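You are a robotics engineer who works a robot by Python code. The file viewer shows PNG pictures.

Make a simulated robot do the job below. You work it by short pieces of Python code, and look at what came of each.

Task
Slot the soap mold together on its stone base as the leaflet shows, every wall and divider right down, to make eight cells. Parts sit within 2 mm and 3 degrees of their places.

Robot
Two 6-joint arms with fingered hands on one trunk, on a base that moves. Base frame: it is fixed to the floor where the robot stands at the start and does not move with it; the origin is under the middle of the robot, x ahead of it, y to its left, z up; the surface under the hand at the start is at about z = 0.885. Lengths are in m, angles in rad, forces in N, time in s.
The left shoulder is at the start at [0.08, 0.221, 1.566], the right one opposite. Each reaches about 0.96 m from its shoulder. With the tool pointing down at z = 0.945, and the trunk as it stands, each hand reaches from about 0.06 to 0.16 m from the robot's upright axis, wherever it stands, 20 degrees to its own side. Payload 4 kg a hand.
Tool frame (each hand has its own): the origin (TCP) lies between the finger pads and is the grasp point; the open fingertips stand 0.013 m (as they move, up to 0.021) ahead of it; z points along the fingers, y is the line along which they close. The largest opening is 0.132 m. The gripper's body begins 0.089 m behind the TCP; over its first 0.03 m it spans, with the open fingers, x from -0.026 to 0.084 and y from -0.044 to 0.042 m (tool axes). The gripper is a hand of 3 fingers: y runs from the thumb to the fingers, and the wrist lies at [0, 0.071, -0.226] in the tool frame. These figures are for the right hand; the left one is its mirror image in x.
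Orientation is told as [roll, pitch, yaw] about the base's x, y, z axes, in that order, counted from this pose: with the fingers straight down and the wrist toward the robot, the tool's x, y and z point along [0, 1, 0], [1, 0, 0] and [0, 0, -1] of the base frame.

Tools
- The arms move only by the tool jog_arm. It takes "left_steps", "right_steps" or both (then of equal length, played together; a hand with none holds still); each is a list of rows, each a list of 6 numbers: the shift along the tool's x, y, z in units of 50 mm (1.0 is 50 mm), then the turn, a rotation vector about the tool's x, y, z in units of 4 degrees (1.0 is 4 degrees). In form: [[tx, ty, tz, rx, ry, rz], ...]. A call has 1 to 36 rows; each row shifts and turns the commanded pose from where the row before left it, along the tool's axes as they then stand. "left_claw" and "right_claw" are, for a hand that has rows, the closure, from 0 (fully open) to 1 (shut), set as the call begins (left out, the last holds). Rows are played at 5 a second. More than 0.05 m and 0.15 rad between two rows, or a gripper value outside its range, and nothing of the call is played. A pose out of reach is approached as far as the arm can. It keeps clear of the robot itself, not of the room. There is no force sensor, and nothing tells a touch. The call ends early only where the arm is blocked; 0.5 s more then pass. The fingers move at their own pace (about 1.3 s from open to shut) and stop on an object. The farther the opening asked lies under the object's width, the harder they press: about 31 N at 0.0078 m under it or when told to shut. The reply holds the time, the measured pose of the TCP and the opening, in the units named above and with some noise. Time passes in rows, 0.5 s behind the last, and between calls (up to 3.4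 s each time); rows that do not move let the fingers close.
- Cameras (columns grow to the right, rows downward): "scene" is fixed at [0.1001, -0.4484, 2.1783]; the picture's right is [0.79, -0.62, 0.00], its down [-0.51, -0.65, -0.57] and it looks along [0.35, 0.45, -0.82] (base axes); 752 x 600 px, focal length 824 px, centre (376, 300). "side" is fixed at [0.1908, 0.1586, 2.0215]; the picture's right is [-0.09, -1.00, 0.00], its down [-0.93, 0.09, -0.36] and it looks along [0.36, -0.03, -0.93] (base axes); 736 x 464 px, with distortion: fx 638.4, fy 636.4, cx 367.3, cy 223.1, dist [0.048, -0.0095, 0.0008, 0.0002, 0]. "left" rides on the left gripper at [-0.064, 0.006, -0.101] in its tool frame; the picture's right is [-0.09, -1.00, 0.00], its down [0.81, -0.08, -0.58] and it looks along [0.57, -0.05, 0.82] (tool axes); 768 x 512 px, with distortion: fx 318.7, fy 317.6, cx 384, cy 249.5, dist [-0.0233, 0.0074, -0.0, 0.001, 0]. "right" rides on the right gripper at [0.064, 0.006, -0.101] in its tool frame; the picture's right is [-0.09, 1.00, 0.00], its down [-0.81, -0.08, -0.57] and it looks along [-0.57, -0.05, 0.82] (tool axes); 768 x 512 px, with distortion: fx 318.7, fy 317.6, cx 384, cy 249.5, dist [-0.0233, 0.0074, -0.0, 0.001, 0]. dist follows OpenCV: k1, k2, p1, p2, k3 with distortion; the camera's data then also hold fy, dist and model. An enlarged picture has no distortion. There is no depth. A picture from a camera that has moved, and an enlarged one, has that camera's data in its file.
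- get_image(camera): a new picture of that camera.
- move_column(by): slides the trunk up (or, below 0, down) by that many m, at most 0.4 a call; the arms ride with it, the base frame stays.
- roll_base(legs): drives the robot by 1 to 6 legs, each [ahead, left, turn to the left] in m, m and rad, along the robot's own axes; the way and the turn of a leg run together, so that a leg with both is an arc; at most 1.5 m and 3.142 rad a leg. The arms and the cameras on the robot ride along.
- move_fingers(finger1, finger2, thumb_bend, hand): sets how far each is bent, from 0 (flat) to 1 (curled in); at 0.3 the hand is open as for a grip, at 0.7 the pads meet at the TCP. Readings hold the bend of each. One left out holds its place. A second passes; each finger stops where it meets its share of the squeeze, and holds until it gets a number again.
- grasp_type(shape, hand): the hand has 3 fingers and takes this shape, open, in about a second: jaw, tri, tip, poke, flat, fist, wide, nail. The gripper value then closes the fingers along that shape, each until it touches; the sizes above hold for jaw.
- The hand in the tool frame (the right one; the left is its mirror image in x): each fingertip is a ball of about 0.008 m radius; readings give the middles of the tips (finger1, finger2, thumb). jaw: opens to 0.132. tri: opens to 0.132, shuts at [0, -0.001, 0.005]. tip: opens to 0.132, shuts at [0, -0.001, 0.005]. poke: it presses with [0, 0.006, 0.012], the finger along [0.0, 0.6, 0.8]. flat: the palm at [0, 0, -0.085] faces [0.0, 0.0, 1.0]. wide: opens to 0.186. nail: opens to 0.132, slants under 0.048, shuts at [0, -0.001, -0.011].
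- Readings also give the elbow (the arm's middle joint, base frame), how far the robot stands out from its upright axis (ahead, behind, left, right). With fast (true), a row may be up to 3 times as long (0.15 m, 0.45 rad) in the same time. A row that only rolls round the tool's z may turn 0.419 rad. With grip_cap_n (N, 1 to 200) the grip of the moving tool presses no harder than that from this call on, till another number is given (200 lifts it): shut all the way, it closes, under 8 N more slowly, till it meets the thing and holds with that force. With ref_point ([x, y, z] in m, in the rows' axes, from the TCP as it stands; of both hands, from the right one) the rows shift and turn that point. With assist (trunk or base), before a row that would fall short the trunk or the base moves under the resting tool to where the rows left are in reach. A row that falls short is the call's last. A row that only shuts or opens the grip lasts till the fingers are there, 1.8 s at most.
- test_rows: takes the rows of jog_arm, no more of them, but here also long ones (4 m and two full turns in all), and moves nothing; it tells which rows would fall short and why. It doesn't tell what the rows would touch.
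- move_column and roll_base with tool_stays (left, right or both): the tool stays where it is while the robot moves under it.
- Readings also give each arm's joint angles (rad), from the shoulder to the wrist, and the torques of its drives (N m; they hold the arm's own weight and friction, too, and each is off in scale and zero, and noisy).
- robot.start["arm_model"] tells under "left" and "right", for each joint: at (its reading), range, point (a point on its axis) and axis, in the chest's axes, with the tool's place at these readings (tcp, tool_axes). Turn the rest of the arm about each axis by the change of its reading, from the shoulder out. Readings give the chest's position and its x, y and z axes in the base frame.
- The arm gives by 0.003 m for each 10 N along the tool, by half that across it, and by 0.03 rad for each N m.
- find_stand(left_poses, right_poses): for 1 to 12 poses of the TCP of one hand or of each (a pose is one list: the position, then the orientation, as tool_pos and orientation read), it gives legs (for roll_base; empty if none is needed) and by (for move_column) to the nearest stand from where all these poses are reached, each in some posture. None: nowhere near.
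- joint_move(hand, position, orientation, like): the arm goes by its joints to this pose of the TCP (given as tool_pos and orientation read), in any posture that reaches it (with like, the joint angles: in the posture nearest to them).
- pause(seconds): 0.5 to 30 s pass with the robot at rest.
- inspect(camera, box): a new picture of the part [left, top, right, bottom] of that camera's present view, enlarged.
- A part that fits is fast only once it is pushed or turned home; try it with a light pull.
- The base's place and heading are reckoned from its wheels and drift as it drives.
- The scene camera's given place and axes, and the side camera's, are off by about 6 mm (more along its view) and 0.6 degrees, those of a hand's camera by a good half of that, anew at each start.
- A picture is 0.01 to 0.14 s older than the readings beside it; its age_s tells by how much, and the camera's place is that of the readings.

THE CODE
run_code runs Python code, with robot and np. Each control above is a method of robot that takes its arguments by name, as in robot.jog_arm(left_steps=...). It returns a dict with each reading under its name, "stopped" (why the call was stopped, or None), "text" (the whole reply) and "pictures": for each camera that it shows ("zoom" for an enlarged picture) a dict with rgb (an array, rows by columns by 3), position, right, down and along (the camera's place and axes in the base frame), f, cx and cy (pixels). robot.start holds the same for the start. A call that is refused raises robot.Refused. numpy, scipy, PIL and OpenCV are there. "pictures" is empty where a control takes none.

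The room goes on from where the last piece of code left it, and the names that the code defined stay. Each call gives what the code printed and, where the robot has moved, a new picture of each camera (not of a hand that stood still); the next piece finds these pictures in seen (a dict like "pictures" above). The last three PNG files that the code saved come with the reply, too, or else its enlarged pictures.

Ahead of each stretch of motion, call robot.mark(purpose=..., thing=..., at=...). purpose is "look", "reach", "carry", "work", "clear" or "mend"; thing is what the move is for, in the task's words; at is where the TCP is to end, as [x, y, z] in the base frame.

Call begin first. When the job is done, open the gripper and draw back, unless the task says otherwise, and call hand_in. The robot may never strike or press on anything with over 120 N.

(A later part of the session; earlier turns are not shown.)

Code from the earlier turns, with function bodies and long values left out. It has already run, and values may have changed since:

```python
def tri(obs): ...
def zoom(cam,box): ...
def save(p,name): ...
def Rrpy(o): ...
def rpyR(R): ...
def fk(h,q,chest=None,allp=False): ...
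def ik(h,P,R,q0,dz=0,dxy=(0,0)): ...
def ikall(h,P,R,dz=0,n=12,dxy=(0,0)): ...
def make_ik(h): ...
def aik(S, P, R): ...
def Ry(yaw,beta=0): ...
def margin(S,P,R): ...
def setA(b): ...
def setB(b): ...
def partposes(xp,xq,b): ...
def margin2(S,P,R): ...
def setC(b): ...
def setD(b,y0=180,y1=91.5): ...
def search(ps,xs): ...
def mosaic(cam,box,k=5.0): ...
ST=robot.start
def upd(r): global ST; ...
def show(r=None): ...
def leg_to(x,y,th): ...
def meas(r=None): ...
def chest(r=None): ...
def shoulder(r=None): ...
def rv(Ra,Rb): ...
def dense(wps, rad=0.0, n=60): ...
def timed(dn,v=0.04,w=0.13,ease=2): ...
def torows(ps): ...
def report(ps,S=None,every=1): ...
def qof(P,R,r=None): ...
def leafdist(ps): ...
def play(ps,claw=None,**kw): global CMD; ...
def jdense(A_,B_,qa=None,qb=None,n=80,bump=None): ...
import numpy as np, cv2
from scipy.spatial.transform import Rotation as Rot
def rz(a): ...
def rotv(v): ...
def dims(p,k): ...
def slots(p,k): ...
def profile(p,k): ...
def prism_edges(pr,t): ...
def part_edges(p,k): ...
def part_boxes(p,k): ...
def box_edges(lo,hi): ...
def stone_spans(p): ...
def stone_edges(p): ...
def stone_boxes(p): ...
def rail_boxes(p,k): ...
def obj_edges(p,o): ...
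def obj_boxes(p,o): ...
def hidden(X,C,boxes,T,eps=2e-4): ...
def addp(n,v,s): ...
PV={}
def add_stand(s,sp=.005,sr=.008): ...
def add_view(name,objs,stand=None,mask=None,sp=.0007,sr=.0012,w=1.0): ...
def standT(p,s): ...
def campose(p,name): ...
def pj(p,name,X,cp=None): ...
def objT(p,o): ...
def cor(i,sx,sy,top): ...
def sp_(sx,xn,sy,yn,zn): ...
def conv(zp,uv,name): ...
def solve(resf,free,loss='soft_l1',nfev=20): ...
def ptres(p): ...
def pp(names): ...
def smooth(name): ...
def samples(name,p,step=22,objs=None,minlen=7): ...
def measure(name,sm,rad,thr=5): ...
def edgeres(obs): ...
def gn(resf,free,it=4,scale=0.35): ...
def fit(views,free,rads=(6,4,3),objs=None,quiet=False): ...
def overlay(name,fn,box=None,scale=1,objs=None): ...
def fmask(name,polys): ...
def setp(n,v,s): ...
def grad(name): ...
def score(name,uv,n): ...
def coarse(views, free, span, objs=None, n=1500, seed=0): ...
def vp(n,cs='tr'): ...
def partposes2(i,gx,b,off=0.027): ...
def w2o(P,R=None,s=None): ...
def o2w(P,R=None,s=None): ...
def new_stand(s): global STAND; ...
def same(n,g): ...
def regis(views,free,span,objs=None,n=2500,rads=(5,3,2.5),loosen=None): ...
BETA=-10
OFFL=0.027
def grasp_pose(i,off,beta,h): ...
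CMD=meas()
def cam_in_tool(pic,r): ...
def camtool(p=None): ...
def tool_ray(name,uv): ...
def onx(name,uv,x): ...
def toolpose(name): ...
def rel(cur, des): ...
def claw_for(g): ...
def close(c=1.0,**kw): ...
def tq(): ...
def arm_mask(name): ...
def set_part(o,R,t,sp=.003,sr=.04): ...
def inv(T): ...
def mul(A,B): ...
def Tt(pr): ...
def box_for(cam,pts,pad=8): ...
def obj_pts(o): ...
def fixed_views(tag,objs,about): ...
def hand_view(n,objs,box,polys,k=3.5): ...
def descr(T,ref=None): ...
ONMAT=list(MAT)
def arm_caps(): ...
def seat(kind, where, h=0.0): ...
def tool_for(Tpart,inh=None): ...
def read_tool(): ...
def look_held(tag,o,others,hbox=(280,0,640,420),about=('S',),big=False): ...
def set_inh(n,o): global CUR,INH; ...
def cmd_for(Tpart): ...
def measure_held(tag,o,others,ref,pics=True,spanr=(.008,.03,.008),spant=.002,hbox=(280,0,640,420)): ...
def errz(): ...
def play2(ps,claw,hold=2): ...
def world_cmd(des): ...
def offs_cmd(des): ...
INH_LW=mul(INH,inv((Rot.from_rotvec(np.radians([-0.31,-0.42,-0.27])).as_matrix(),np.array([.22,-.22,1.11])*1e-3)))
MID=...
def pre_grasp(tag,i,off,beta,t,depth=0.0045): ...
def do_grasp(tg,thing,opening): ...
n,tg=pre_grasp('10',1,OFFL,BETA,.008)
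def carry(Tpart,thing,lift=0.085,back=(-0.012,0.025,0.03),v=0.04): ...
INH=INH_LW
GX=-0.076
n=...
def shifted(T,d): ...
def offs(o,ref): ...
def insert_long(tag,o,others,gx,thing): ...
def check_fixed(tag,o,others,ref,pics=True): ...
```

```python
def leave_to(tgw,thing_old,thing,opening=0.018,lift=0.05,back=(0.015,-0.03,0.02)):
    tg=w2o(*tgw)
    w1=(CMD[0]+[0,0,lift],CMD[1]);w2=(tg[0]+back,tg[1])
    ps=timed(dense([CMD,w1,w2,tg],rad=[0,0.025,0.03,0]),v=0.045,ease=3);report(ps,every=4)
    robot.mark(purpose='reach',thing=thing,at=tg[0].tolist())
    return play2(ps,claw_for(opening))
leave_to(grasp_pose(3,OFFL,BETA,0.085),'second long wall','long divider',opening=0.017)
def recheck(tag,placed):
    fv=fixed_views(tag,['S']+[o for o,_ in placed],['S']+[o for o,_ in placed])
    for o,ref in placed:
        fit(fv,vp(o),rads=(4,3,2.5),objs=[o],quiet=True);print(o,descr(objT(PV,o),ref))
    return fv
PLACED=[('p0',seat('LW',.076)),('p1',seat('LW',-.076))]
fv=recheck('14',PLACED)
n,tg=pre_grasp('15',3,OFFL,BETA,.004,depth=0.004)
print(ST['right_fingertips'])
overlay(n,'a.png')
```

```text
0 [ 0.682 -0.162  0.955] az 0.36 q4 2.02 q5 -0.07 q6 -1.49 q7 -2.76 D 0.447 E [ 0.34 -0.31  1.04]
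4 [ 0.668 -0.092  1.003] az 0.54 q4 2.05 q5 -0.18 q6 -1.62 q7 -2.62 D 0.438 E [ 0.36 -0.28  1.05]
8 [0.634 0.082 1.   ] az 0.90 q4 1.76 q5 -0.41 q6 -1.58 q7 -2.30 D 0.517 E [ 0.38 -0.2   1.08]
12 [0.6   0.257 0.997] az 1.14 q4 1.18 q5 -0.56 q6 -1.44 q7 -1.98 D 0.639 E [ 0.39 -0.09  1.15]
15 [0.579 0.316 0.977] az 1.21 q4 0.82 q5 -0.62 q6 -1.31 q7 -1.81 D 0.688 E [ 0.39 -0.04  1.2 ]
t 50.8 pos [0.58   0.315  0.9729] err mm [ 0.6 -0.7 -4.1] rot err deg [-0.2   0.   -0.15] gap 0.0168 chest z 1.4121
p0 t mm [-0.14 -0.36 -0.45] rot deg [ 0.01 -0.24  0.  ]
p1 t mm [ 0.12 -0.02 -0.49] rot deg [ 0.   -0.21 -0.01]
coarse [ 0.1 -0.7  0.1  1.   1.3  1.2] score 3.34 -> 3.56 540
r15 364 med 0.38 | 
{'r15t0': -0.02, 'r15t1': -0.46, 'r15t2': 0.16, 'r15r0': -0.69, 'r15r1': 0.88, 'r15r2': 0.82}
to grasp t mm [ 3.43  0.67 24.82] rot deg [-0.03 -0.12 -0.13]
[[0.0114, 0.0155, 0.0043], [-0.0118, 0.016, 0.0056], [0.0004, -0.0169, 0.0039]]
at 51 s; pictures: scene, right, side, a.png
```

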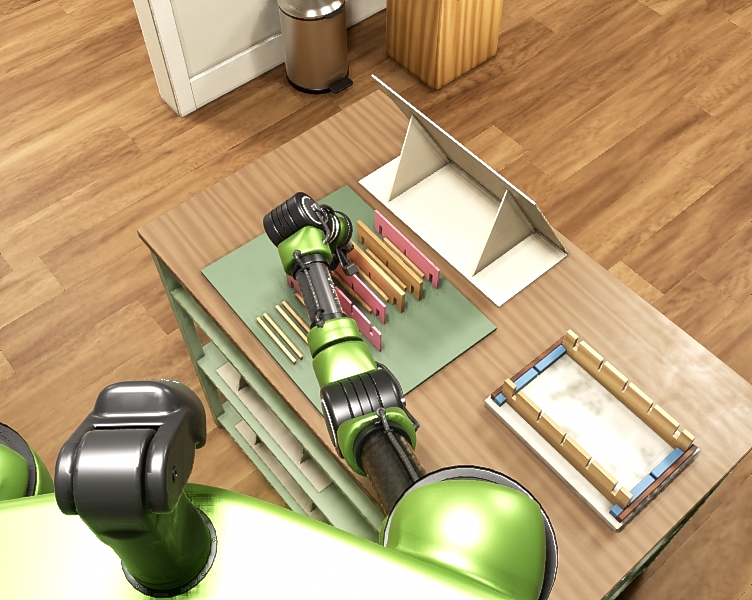

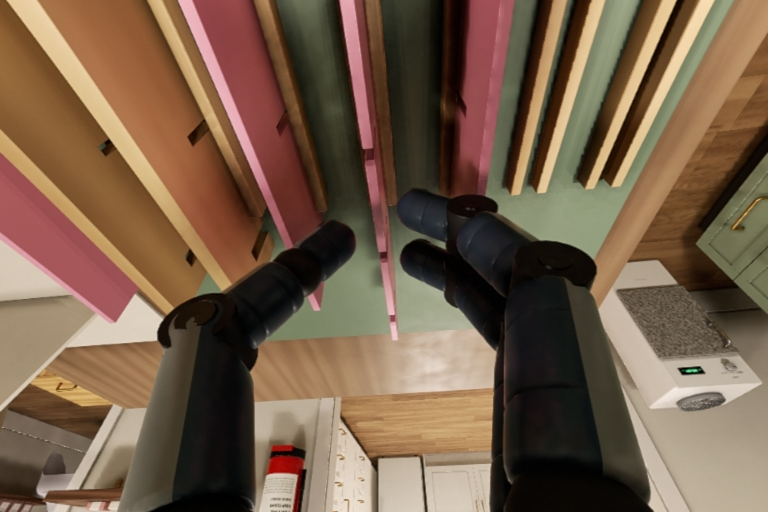

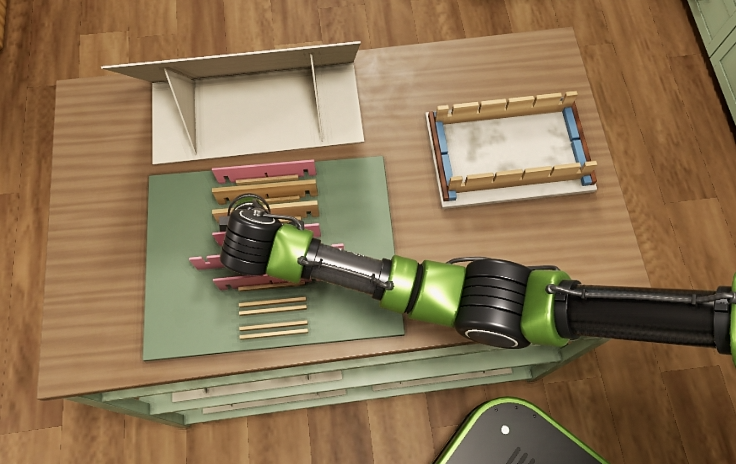

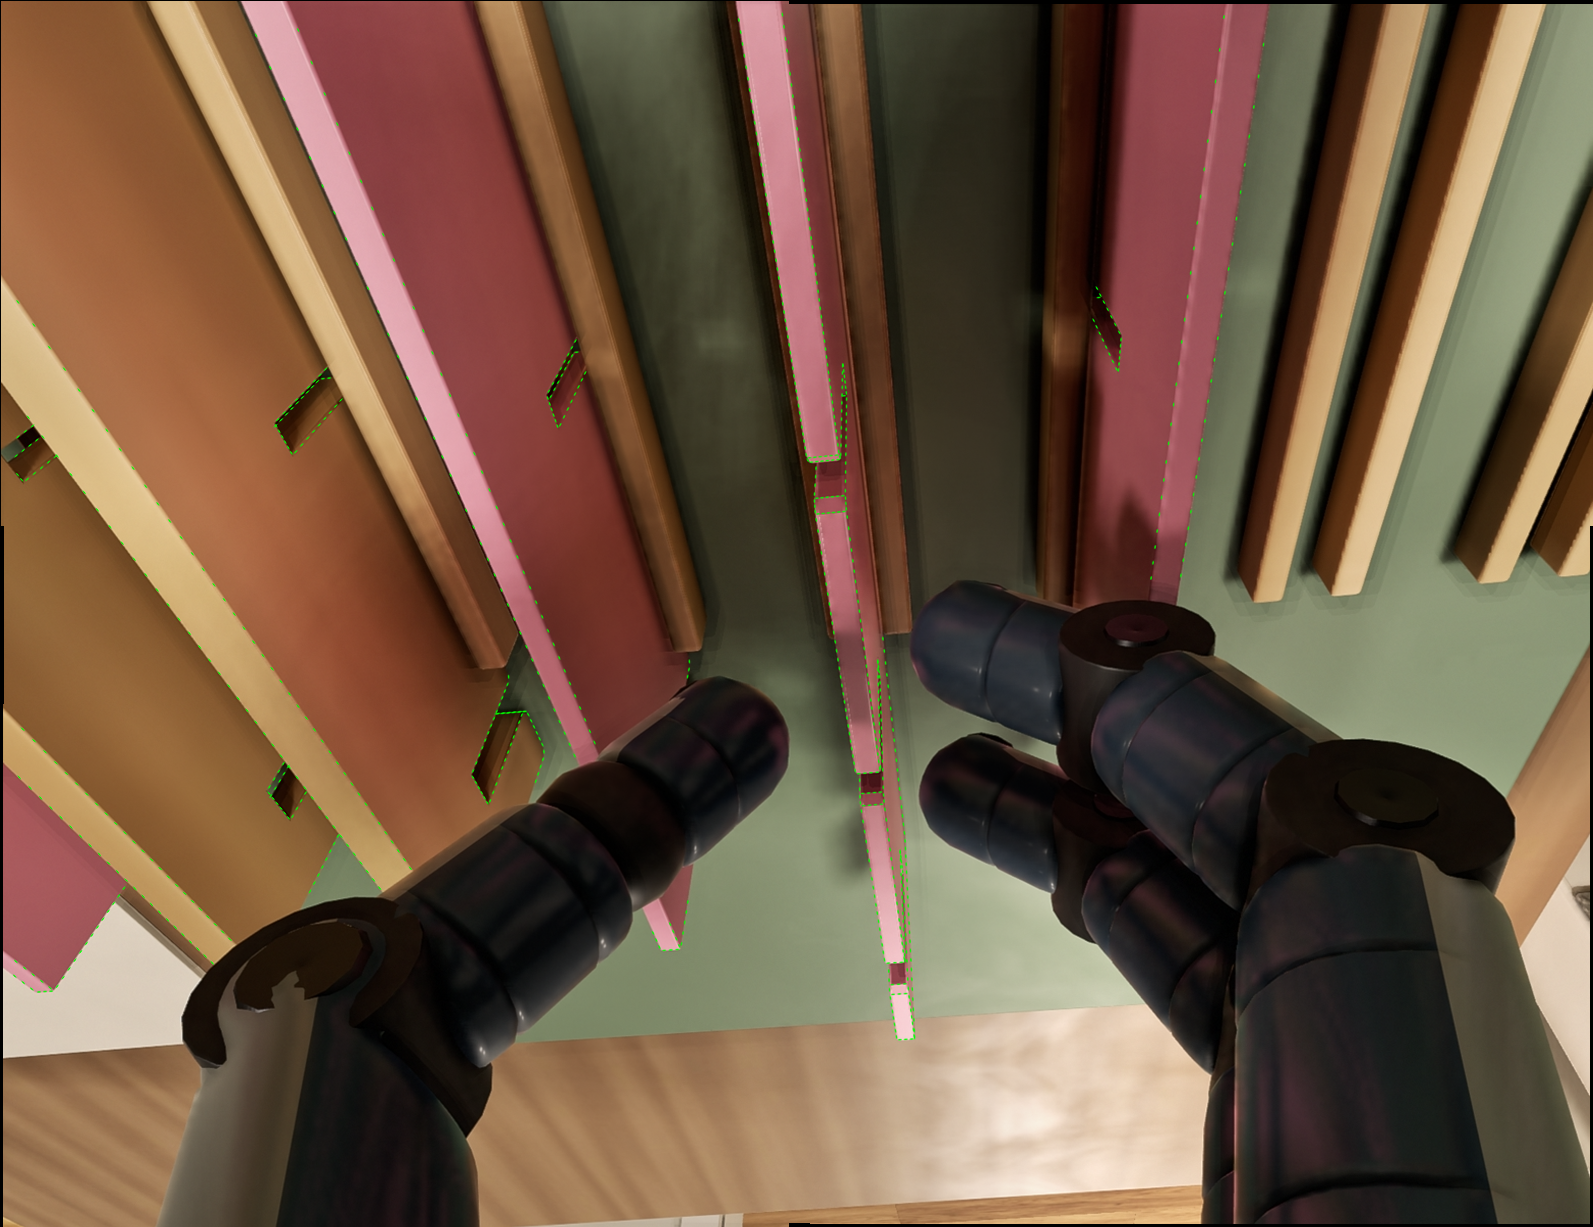

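```python
print(onx('r15',(1137,630),.021),onx('r15',(1215,635),.021),onx('r15',(615,830),0))
do_grasp(tg,'long divider',0.0125)
INH=shifted(INH_LW,[0,0,-0.0005]);GX=0.0;ONMAT.remove('m3')
print(ST['right_finger_gap'])
```

```text
[ 0.021   0.032  -0.0119] [ 0.021   0.039  -0.0142] [ 0.     -0.0273 -0.0114]
t 52.1 pos [0.5795 0.3161 0.9488] err mm [ 0.7 -0.5 -3.2] rot err deg [-0.32  0.   -0.29] gap 0.0124 chest z 1.4121
[[0.0124, 0.0138, 0.0059], [-0.0122, 0.0139, 0.0052], [0.0002, -0.0156, 0.004]] [ 0.73 20.71  0.62  8.46 -0.16  0.15 -0.1 ]
t 53.4 pos [0.5796 0.3161 0.9491] gap 0.0004 [[0.012, 0.0079, 0.005], [-0.0123, 0.0071, 0.0052], [0.0004, -0.0068, 0.0031]]
[ 1.52 21.53  0.76  8.93 -0.42  0.28 -0.16]
0.0004
at 53 s; pictures: scene, right, side
```

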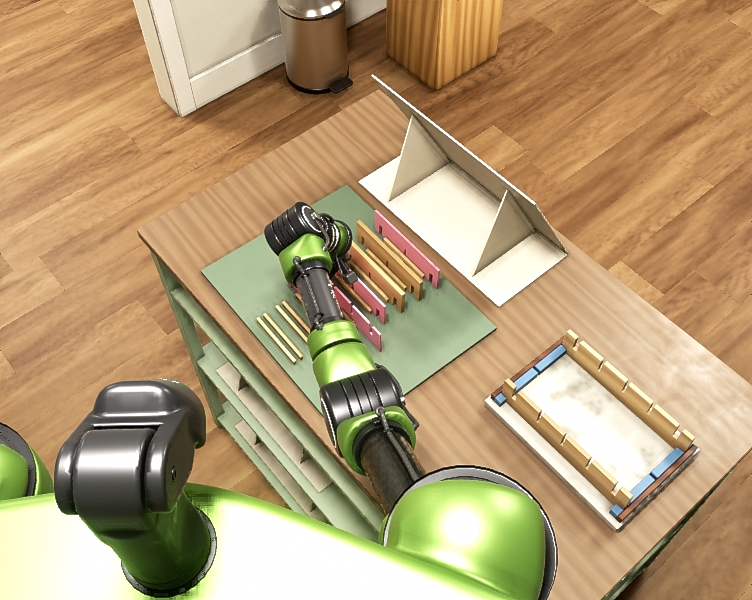

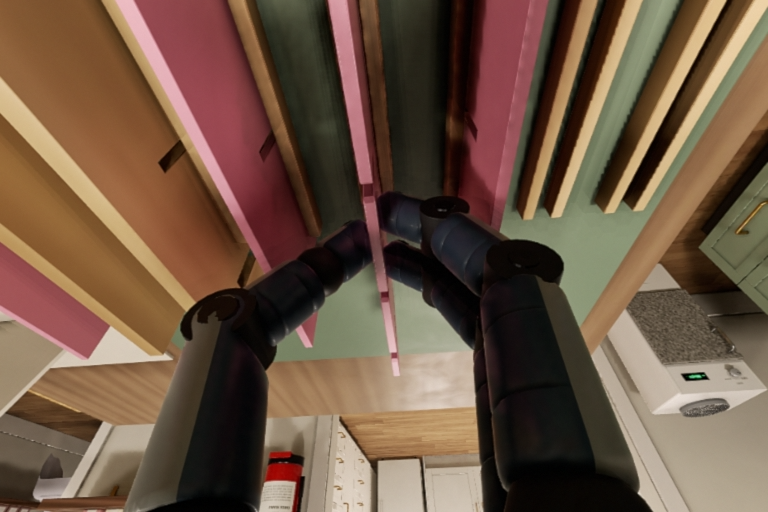

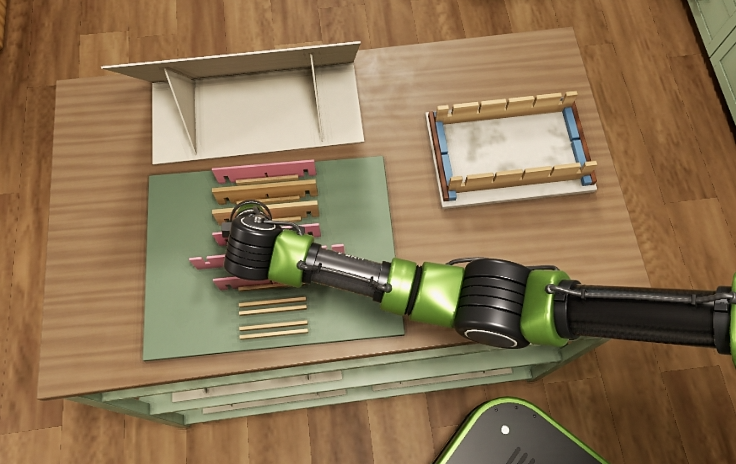

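```python
carry(seat('LD',GX,0.028),'long divider',lift=0.092,back=(-0.008,0.02,0.055))
n,fv=measure_held('16','p3',['S','p0','p1']+ONMAT,seat('LD',GX),spanr=(.02,.08,.02),spant=.004,hbox=(60,0,740,450))
```

```text
0 [0.579 0.317 0.952] az 1.21 q4 0.76 q5 -0.63 q6 -1.26 q7 -1.77 D 0.694 E [ 0.39 -0.04  1.2 ]
3 [0.579 0.316 1.01 ] az 1.21 q4 0.92 q5 -0.60 q6 -1.39 q7 -1.87 D 0.676 E [ 0.39 -0.04  1.2 ]
6 [0.613 0.225 1.043] az 1.09 q4 1.38 q5 -0.52 q6 -1.57 q7 -2.11 D 0.602 E [ 0.4  -0.1   1.14]
9 [0.653 0.116 1.041] az 0.91 q4 1.68 q5 -0.42 q6 -1.63 q7 -2.31 D 0.537 E [ 0.41 -0.16  1.1 ]
12 [0.694 0.006 1.04 ] az 0.69 q4 1.85 q5 -0.28 q6 -1.65 q7 -2.51 D 0.492 E [ 0.41 -0.22  1.08]
15 [ 0.734 -0.103  1.039] az 0.44 q4 1.92 q5 -0.12 q6 -1.66 q7 -2.71 D 0.473 E [ 0.43 -0.26  1.07]
18 [ 0.756 -0.16   0.992] az 0.30 q4 1.86 q5 -0.04 q6 -1.53 q7 -2.81 D 0.490 E [ 0.41 -0.29  1.06]
19 [ 0.757 -0.164  0.983] az 0.29 q4 1.84 q5 -0.03 q6 -1.51 q7 -2.82 D 0.494 E [ 0.41 -0.29  1.06]
t 57.8 pos [ 0.7578 -0.165   0.983 ] err mm [ 0.4 -1.4 -0. ] rot err deg [-0.16 -0.08 -0.05] gap 0.0004 chest z 1.4124
[[0.012, 0.0079, 0.005], [-0.0123, 0.0071, 0.0052], [0.0004, -0.0068, 0.0031]] [ 0.23 12.08  0.67  8.28  0.15  0.44 -0.1 ] [0.487, 0.276, 0.0, 1.859, -0.031, -1.513, -2.824]
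coarse [-0.3  0.  -1.1  3.5  2.2  0.7] score 2.42 -> 3.20 619
r16 391 med 0.35 | 
coarse [  1.9  -1.3  -2.1 -12.3 -31.6  -4.6] score 2.44 -> 3.55 294
sc16 117 med 0.26 | sd16 86 med 0.31 | 
fixed only t mm [ 1.51 -3.16 24.8 ] rot deg [-0.49 -1.67 -0.15]
r16 578 med 0.35 | sc16 516 med 0.25 | sd16 358 med 0.22 | 
all        t mm [ 1.24 -3.17 25.12] rot deg [-0.51 -1.58 -0.15] sd [0.09, 0.11, 0.15, 1.58, 1.51, 0.66]
{'r16t0': -0.48, 'r16t1': 0.24, 'r16t2': -1.0, 'r16r0': 2.05, 'r16r1': 1.07, 'r16r2': 0.7}
in-hand change t mm [ 1.56 -1.2  -1.93] rot deg [-0.45 -1.53 -0.14]
at 58 s; pictures: scene, right, side, a.png, b.png, c.png
```

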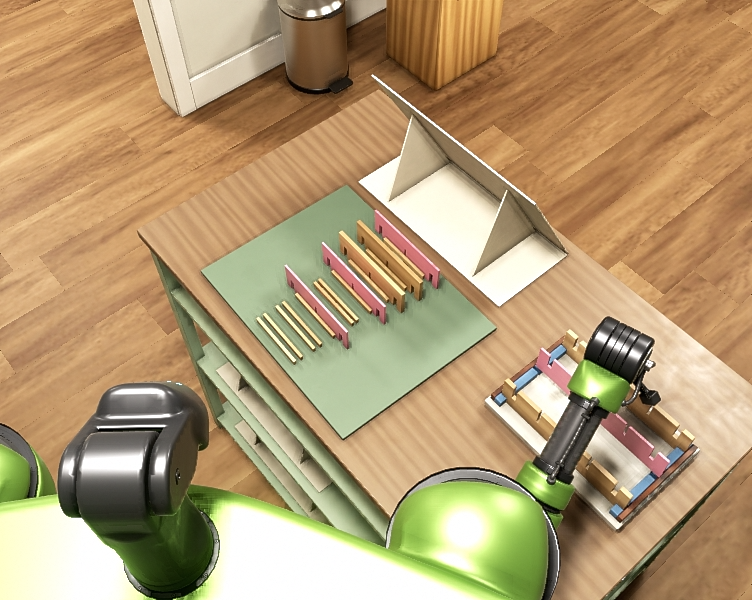

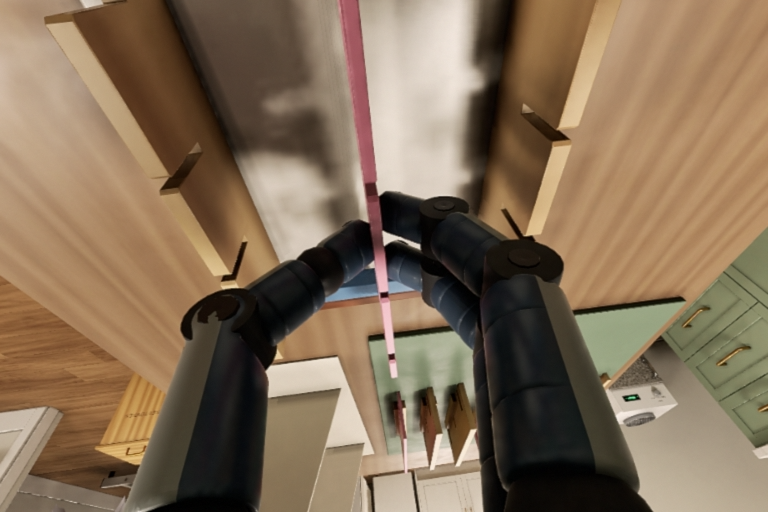

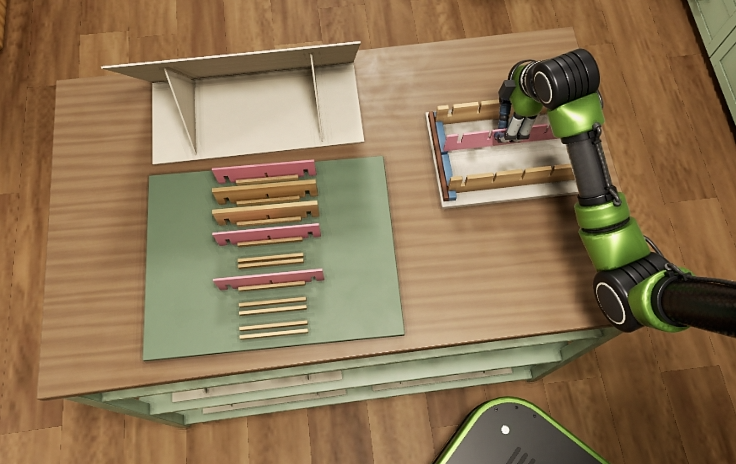

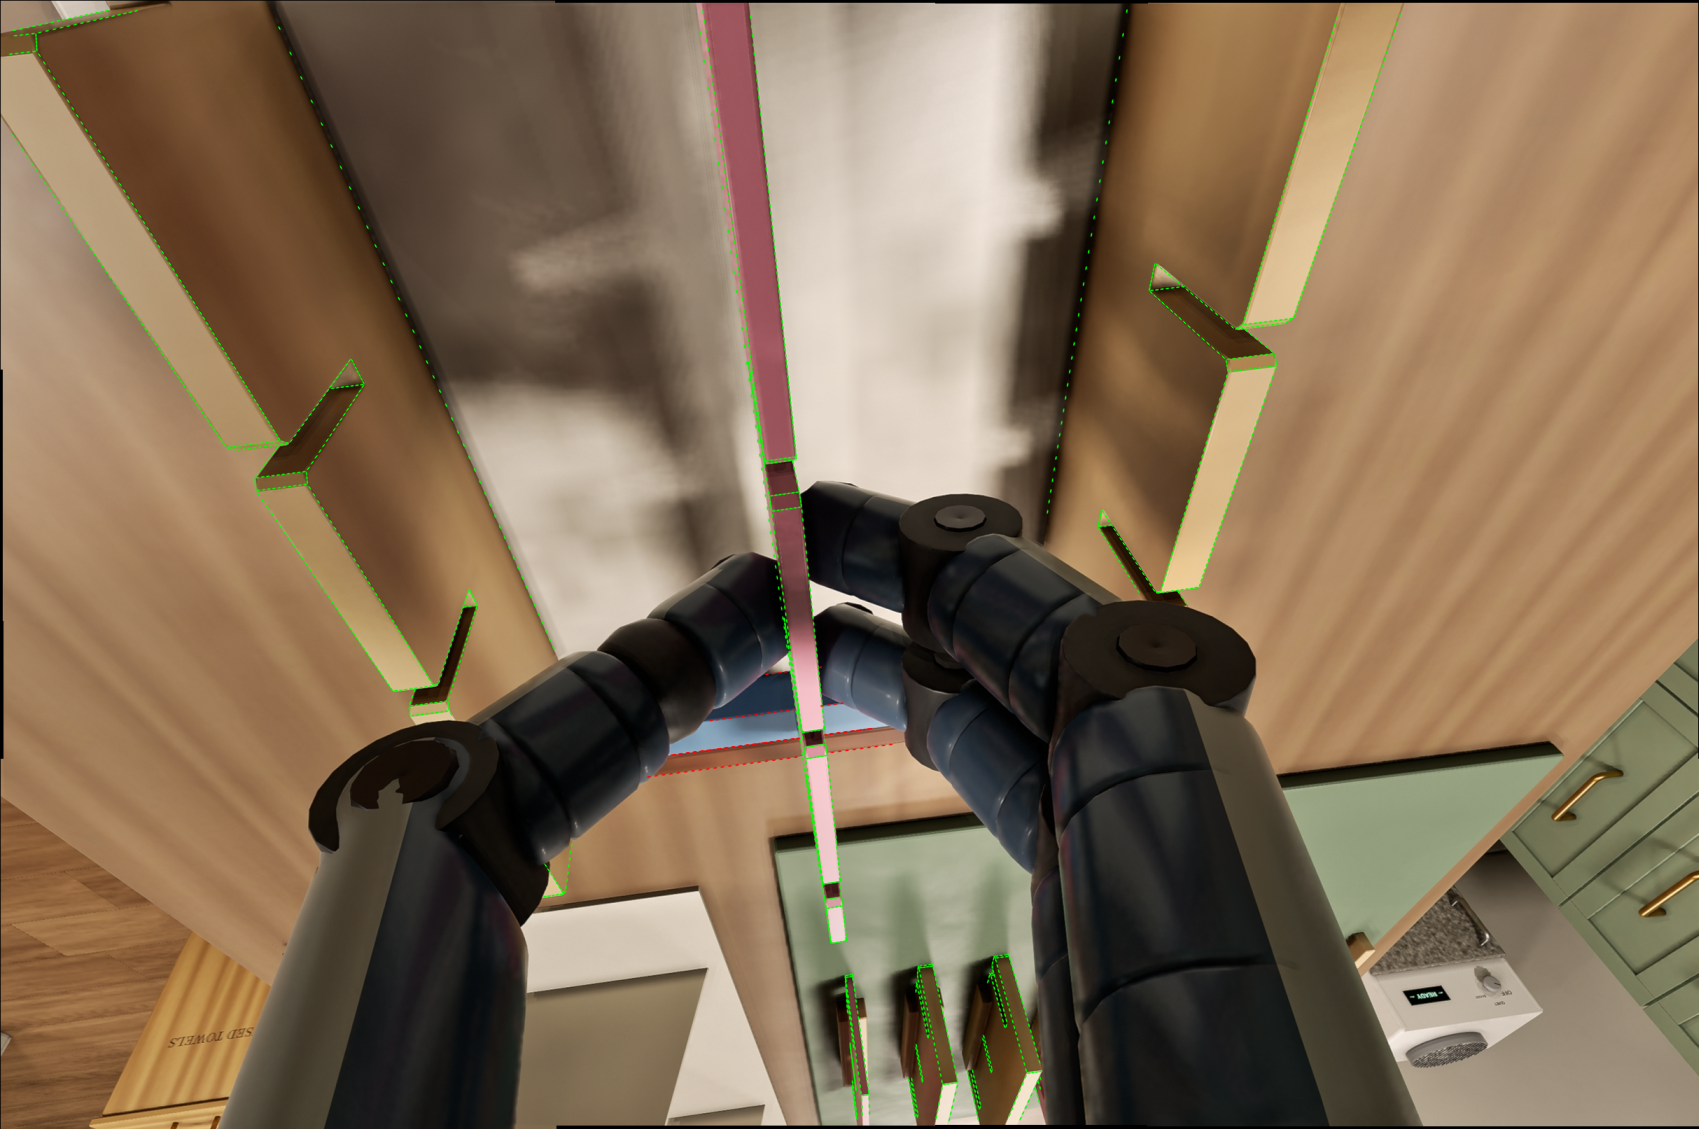

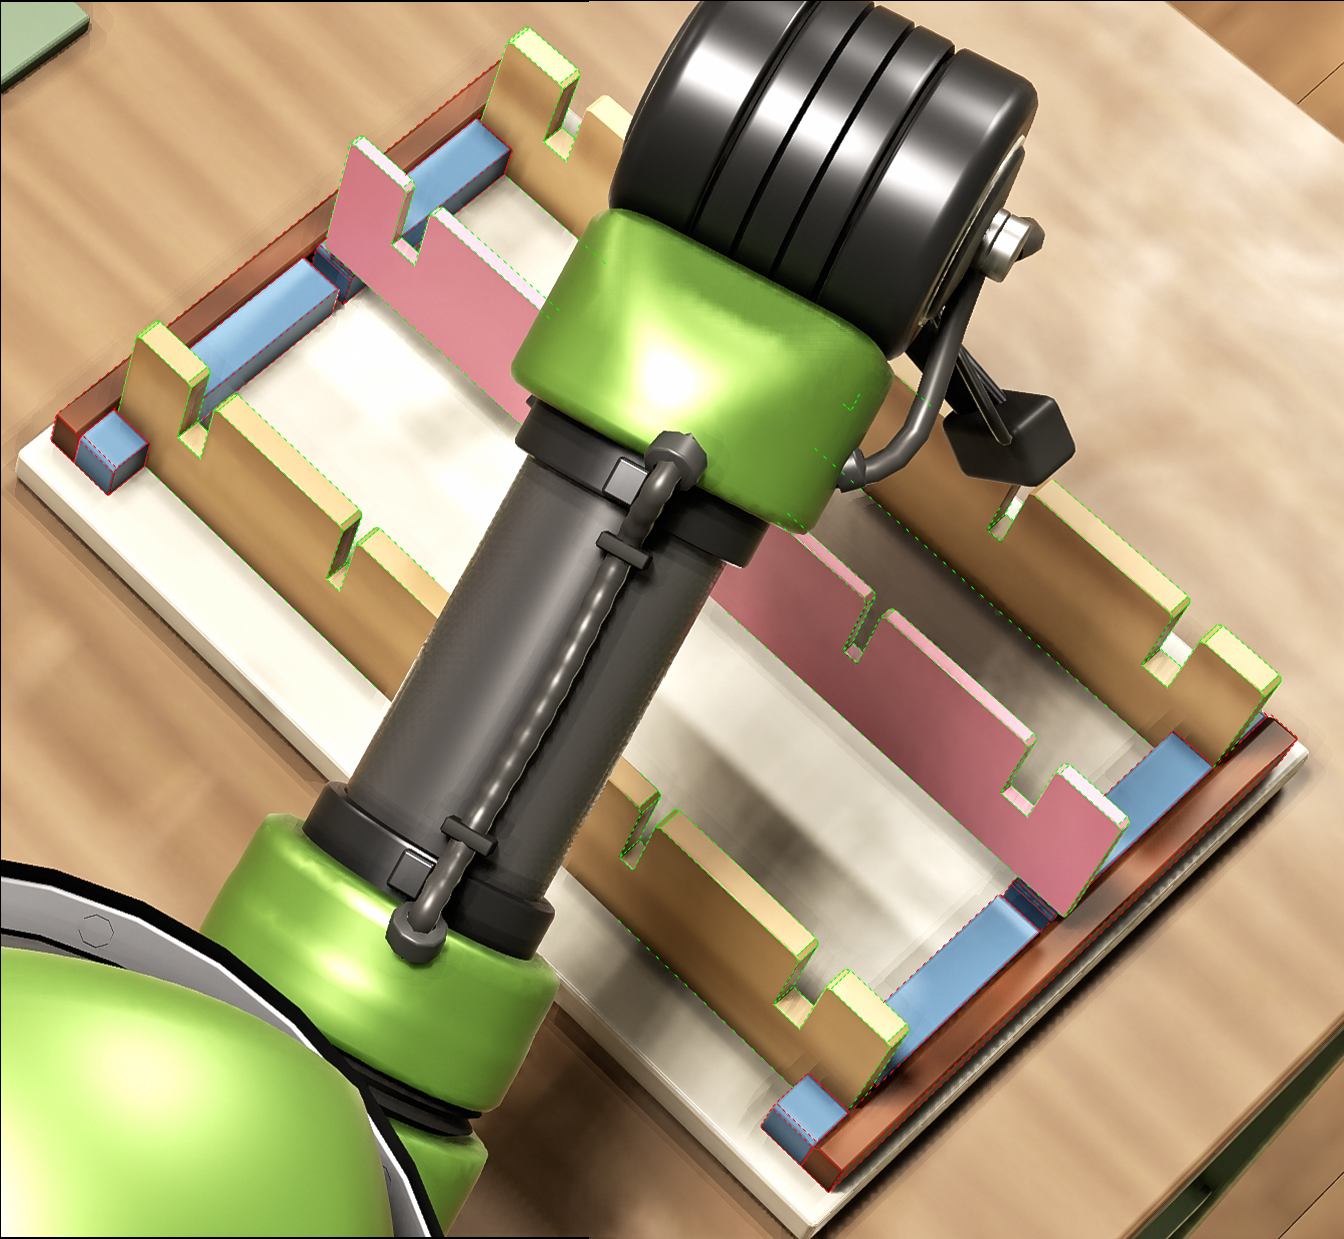

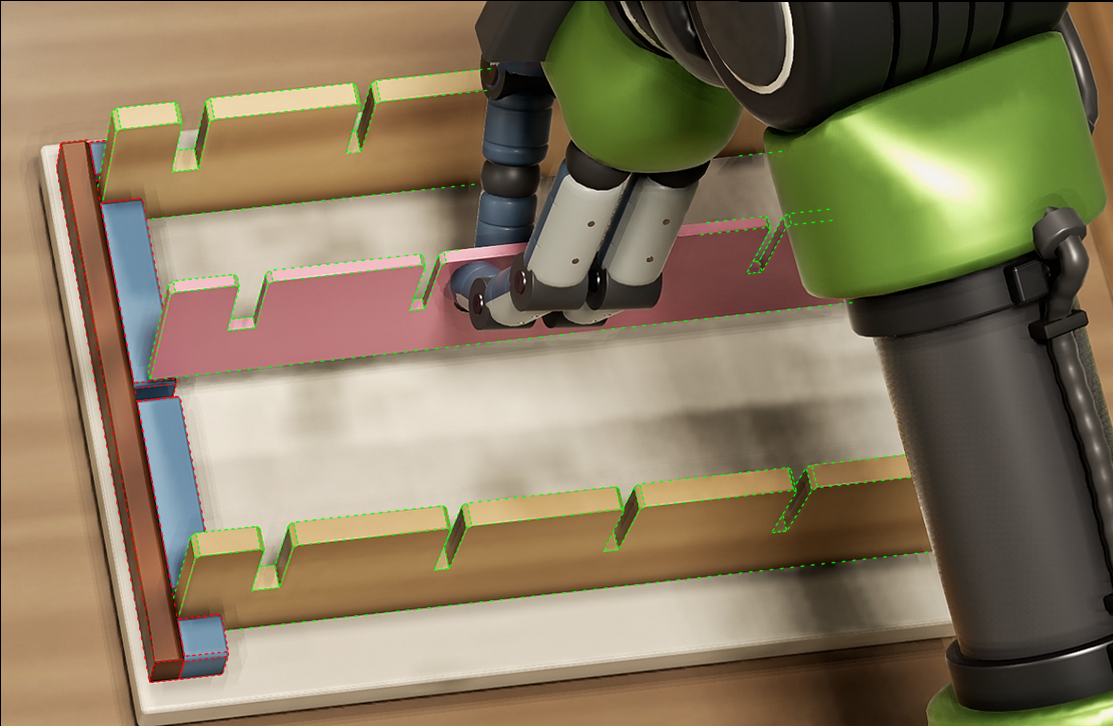

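```python
ok=insert_long('17','p3',['S','p0','p1']+ONMAT,GX,'long divider');INH_LD=INH
check_fixed('18','p3',['S','p0','p1'],seat('LD',GX))
```

```text
t 59.2 pos [ 0.7575 -0.1626  0.9756] err mm [-0.1 -1.6 -1.1] rot err deg [-0.18 -0.22 -0.14] gap 0.0004 chest z 1.4124
coarse [-0.2 -0.8 -0.8  1.  -1.1  0.5] score 2.02 -> 3.24 593
r17 382 med 0.30 | 
coarse [ 0.3  0.   0.1 -2.1 -1.3  2.4] score 3.51 -> 3.57 294
sc17 118 med 0.23 | sd17 89 med 0.30 | 
fixed only t mm [ 0.45 -0.38 18.23] rot deg [-0.17 -0.33 -0.01]
r17 572 med 0.28 | sc17 512 med 0.24 | sd17 356 med 0.22 | 
all        t mm [ 0.22 -0.37 18.46] rot deg [-0.16 -0.2   0.  ] sd [0.09, 0.11, 0.15, 1.54, 1.53, 0.66]
{'r17t0': 0.03, 'r17t1': -0.65, 'r17t2': -0.69, 'r17r0': -0.14, 'r17r1': 0.16, 'r17r2': 0.69}
in-hand change t mm [ 0.13 -0.01  0.01] rot deg [-0.09 -0.04  0.15]
t 60.3 pos [ 0.7562 -0.163   0.9685] err mm [-1.4 -2.1  0.2] rot err deg [-0.12 -0.01 -0.11] gap 0.0005 chest z 1.4124
[-1.4  11.49  0.51  7.34  0.85  0.44  0.11]
t 61.5 pos [ 0.7561 -0.1611  0.9583] err mm [-1.4 -0.2  0.8] rot err deg [-0.24 -0.02  0.02] gap 0.0006 chest z 1.4124
[ 0.05 11.67  0.79  7.31  0.35  0.06 -0.1 ]
coarse [ 1.5 -1.1 -2.3  5.1 -8.6 -1.7] score 2.79 -> 3.44 277
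sc18 111 med 0.20 | sd18 81 med 0.25 | 
t mm [-0.    0.44 -0.53] rot deg [ 0.02 -0.48  0.  ]
at 62 s; pictures: scene, right, side, b.png, c.png
```

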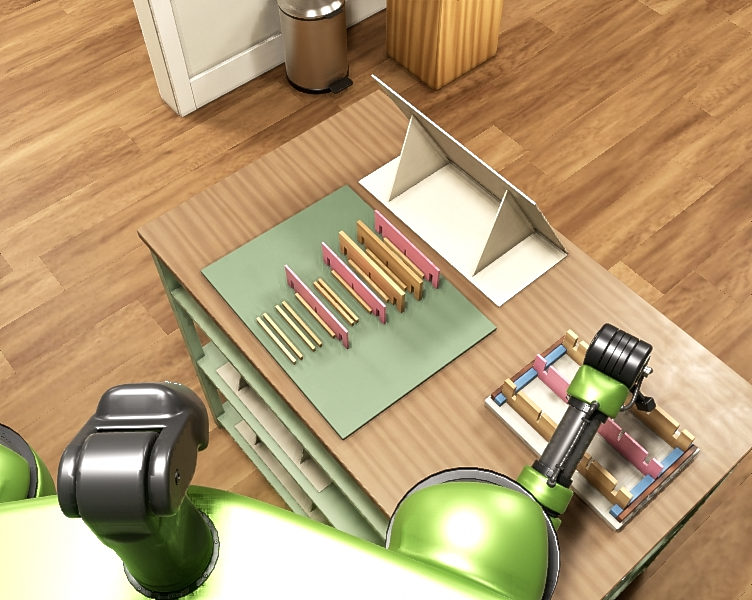

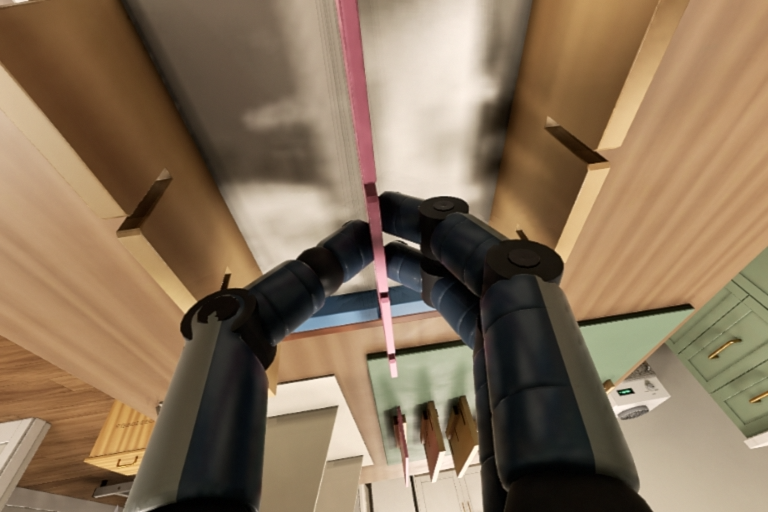

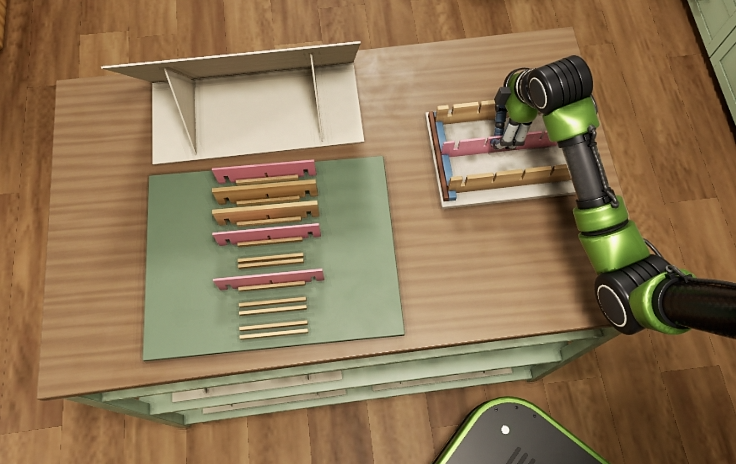

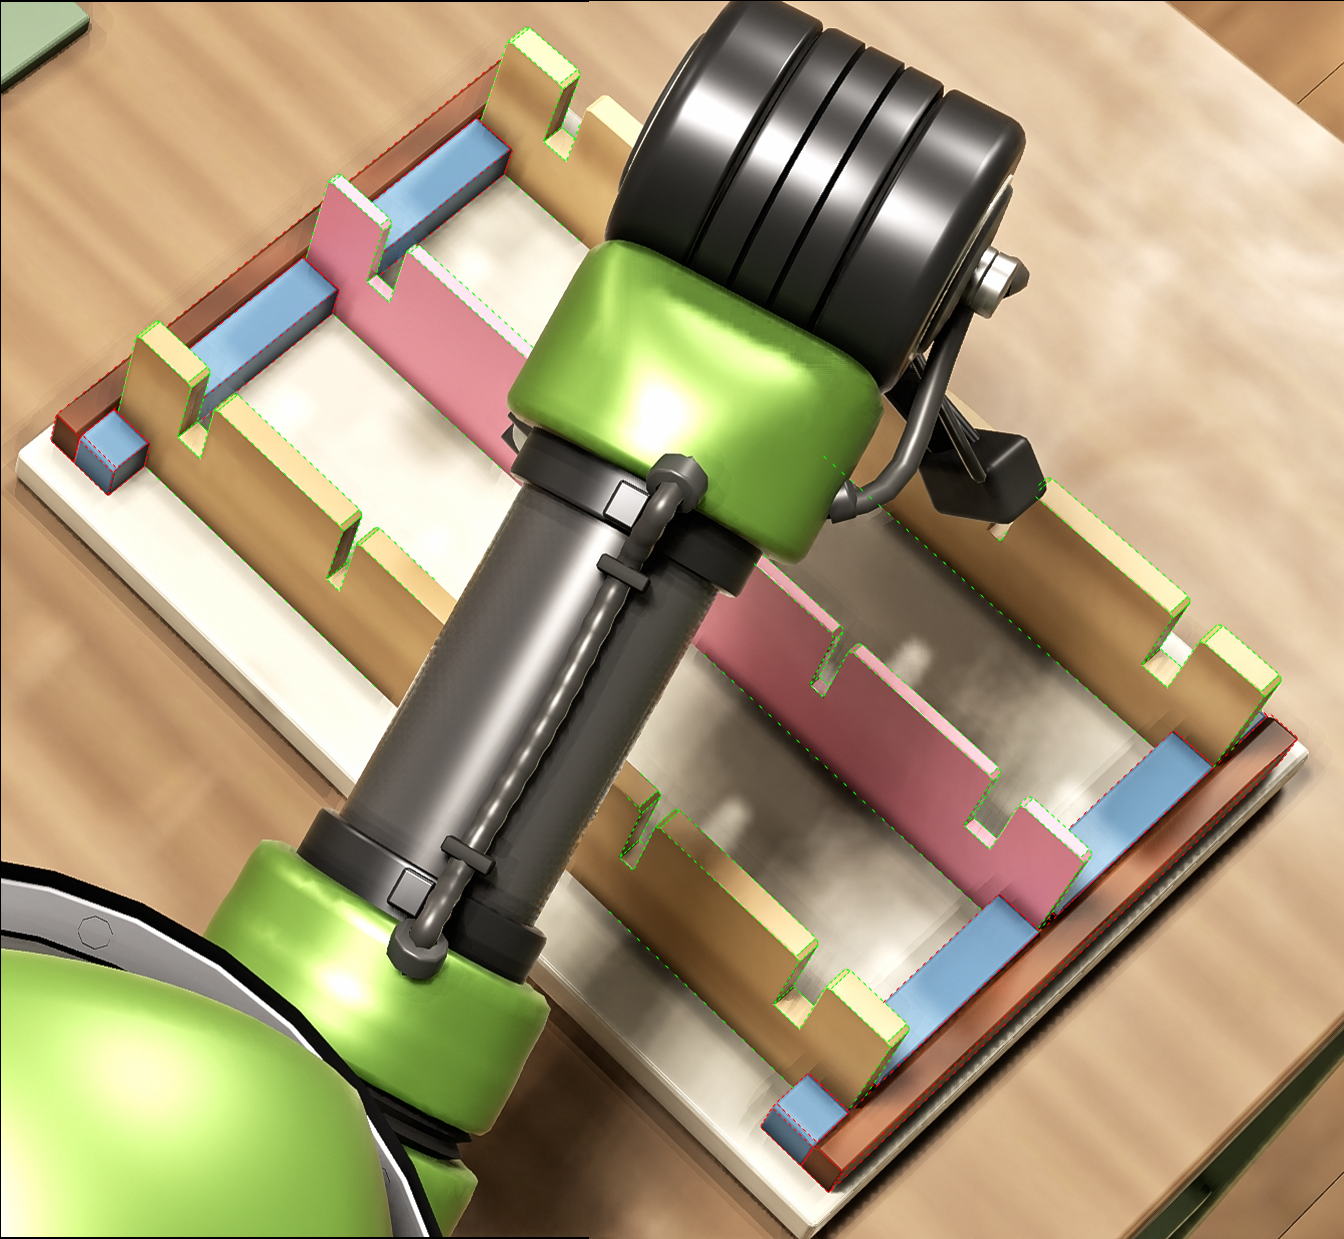

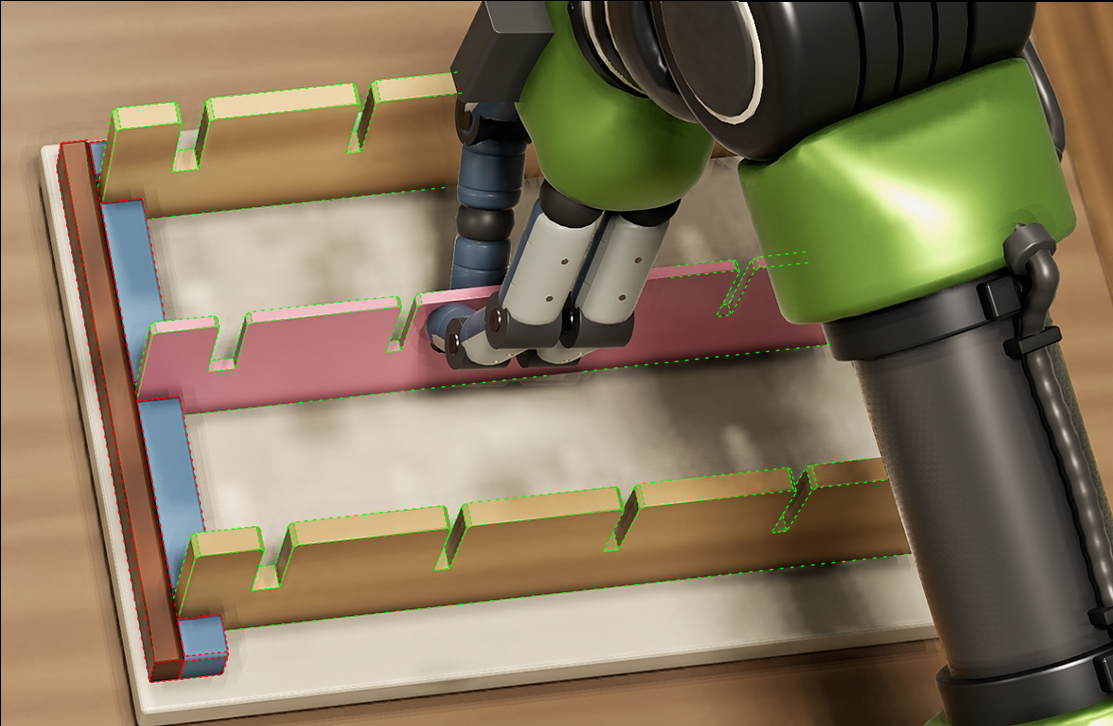

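```python
OFFC=-0.038
def inh_pred(base,off,beta=BETA,off0=OFFL):
    return shifted(base,[0,off0-off,0])
def margin3(S,P,R):
    a=aik(S,np.array(P),R)
    if a is None: return -1,'reach'
    m={'q7':(3.0-abs(a['q7'])),'q6':2.007-abs(a['q6']),'q6s':abs(a['q6'])-.3,'reach':(0.721-a['D'])*8,'elb':(a['E'][2]-1.04)*5,'q1':1.867-abs(a['az']-.79)}
    k=min(m,key=m.get);return round(m[k],3),k
ps_=[]
for i in (2,7):
    for h in (.055,.15): ps_.append(grasp_pose(i,OFFC,BETA,h))
for y in(-.11,.11):
    for h in(0,.085): ps_.append(tool_for(seat('CW',y,h),inh_pred(INH_LW,OFFC)))
for xs in(0.22,0.25,0.283):
    res=[]
    for ys in np.arange(-0.25,0.2,0.01):
        for zs in np.arange(1.38,1.585,0.01):
            res.append((min(margin3(np.array([xs,ys,zs]),P,R) for P,R in ps_),round(ys,2),round(zs,2)))
    print(xs,max(res),'| z1.41',max(r for r in res if r[2]==1.41),'| z1.5',max(r for r in res if r[2]==1.5))
    print([ (r[1],r[0]) for r in res if r[2]==1.53][::4])
```

```text
0.22 ((np.float64(0.402), 'q7'), np.float64(0.0), np.float64(1.58)) | z1.41 ((np.float64(-0.021), 'elb'), np.float64(-0.05), np.float64(1.41)) | z1.5 ((np.float64(0.273), 'q6'), np.float64(0.04), np.float64(1.5))
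[(np.float64(-0.25), (-1, 'reach')), (np.float64(-0.21), (-1, 'reach')), (np.float64(-0.17), (np.float64(0.117), 'q6')), (np.float64(-0.13), (np.float64(0.153), 'q6')), (np.float64(-0.09), (np.float64(0.193), 'q6')), (np.float64(-0.05), (np.float64(0.237), 'q6')), (np.float64(-0.01), (np.float64(0.282), 'q6')), (np.float64(0.03), (np.float64(0.318), 'q7')), (np.float64(0.07), (np.float64(0.238), 'q7')), (np.float64(0.11), (np.float64(0.157), 'q7')), (np.float64(0.15), (np.float64(0.061), 'q7')), (np.float64(0.19), (-1, 'reach'))]
0.25 ((np.float64(0.403), 'q6'), np.float64(0.01), np.float64(1.58)) | z1.41 ((np.float64(-0.022), 'elb'), np.float64(0.19), np.float64(1.41)) | z1.5 ((np.float64(0.268), 'q7'), np.float64(0.06), np.float64(1.5))
[(np.float64(-0.25), (-1, 'reach')), (np.float64(-0.21), (np.float64(0.046), 'q6')), (np.float64(-0.17), (np.float64(0.081), 'q6')), (np.float64(-0.13), (np.float64(0.121), 'q6')), (np.float64(-0.09), (np.float64(0.165), 'q6')), (np.float64(-0.05), (np.float64(0.212), 'q6')), (np.float64(-0.01), (np.float64(0.261), 'q6')), (np.float64(0.03), (np.float64(0.31), 'q6')), (np.float64(0.07), (np.float64(0.256), 'q7')), (np.float64(0.11), (np.float64(0.172), 'q7')), (np.float64(0.15), (np.float64(0.075), 'q7')), (np.float64(0.19), (np.float64(-0.035), 'q7'))]
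0.283 ((np.float64(0.403), 'q6'), np.float64(0.02), np.float64(1.58)) | z1.41 ((np.float64(0.004), 'elb'), np.float64(0.18), np.float64(1.41)) | z1.5 ((np.float64(0.269), 'q7'), np.float64(0.07), np.float64(1.5))
[(np.float64(-0.25), (np.float64(-0.026), 'q6')), (np.float64(-0.21), (np.float64(0.006), 'q6')), (np.float64(-0.17), (np.float64(0.046), 'q6')), (np.float64(-0.13), (np.float64(0.091), 'q6')), (np.float64(-0.09), (np.float64(0.14), 'q6')), (np.float64(-0.05), (np.float64(0.191), 'q6')), (np.float64(-0.01), (np.float64(0.244), 'q6')), (np.float64(0.03), (np.float64(0.296), 'q6')), (np.float64(0.07), (np.float64(0.279), 'q7')), (np.float64(0.11), (np.float64(0.19), 'q7')), (np.float64(0.15), (np.float64(0.091), 'q7')), (np.float64(0.19), (np.float64(-0.026), 'q7'))]
at 62 s; pictures: none, as the robot has not moved
```

```python
robot.mark(purpose='clear',thing='long divider',at=(meas()[0]+[0,0,0.153]).tolist())
r=close(claw_for(0.019))
r=upd(robot.move_column(by=0.153));show()
d=w2o([0.25,-0.06,1.5])-w2o(o2w(shoulder()));b=ST['robot x, y, heading']
tgt=[b[0]+d[0],b[1]+d[1],b[2]];print(tgt,leg_to(*tgt))
robot.mark(purpose='reach',thing='first end wall',at=(meas()[0]+[d[0],d[1],0]).tolist())
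r=upd(robot.roll_base(legs=[leg_to(*tgt)]));show();print(o2w(shoulder()))
```

```text
t 62.7 pos [ 0.7569 -0.1618  0.9574] gap 0.0188 [[0.0122, 0.0179, 0.0057], [-0.012, 0.0168, 0.0053], [0.0001, -0.0178, 0.0037]]
time_s 65.3
right_tool_pos [0.7562, -0.1612, 1.1089]
right_orientation [-0.166, -0.125, -3.115]
right_finger_gap 0.0195
right_joint angles [0.49, 0.264, 0.0, 1.794, -0.014, -1.464, -2.815]
right_joint torques [0.6, 12.5, 0.73, 8.25, 0.29, 0.23, -0.15]
robot x, y, heading [0.0644, -0.2304, 0.775]
chest position [0.0678, -0.225, 1.564]
[np.float64(0.03470200573012654), np.float64(0.039856481780854935), 0.775] [0.16788593299301052, 0.21385707917037816, 0.0]
time_s 68.1
right_tool_pos [0.7264, 0.1123, 1.1103]
right_orientation [-0.169, -0.124, -3.111]
right_finger_gap 0.0195
right_joint angles [0.492, 0.264, 0.0, 1.796, -0.012, -1.466, -2.817]
right_joint torques [-0.13, 12.28, 0.69, 7.84, 0.2, 0.35, -0.12]
robot x, y, heading [0.0405, 0.0476, 0.777]
chest position [0.0374, 0.0463, 1.5644]
[ 0.2496 -0.0584  1.5643]
at 68 s; pictures: scene, right, left, side
```

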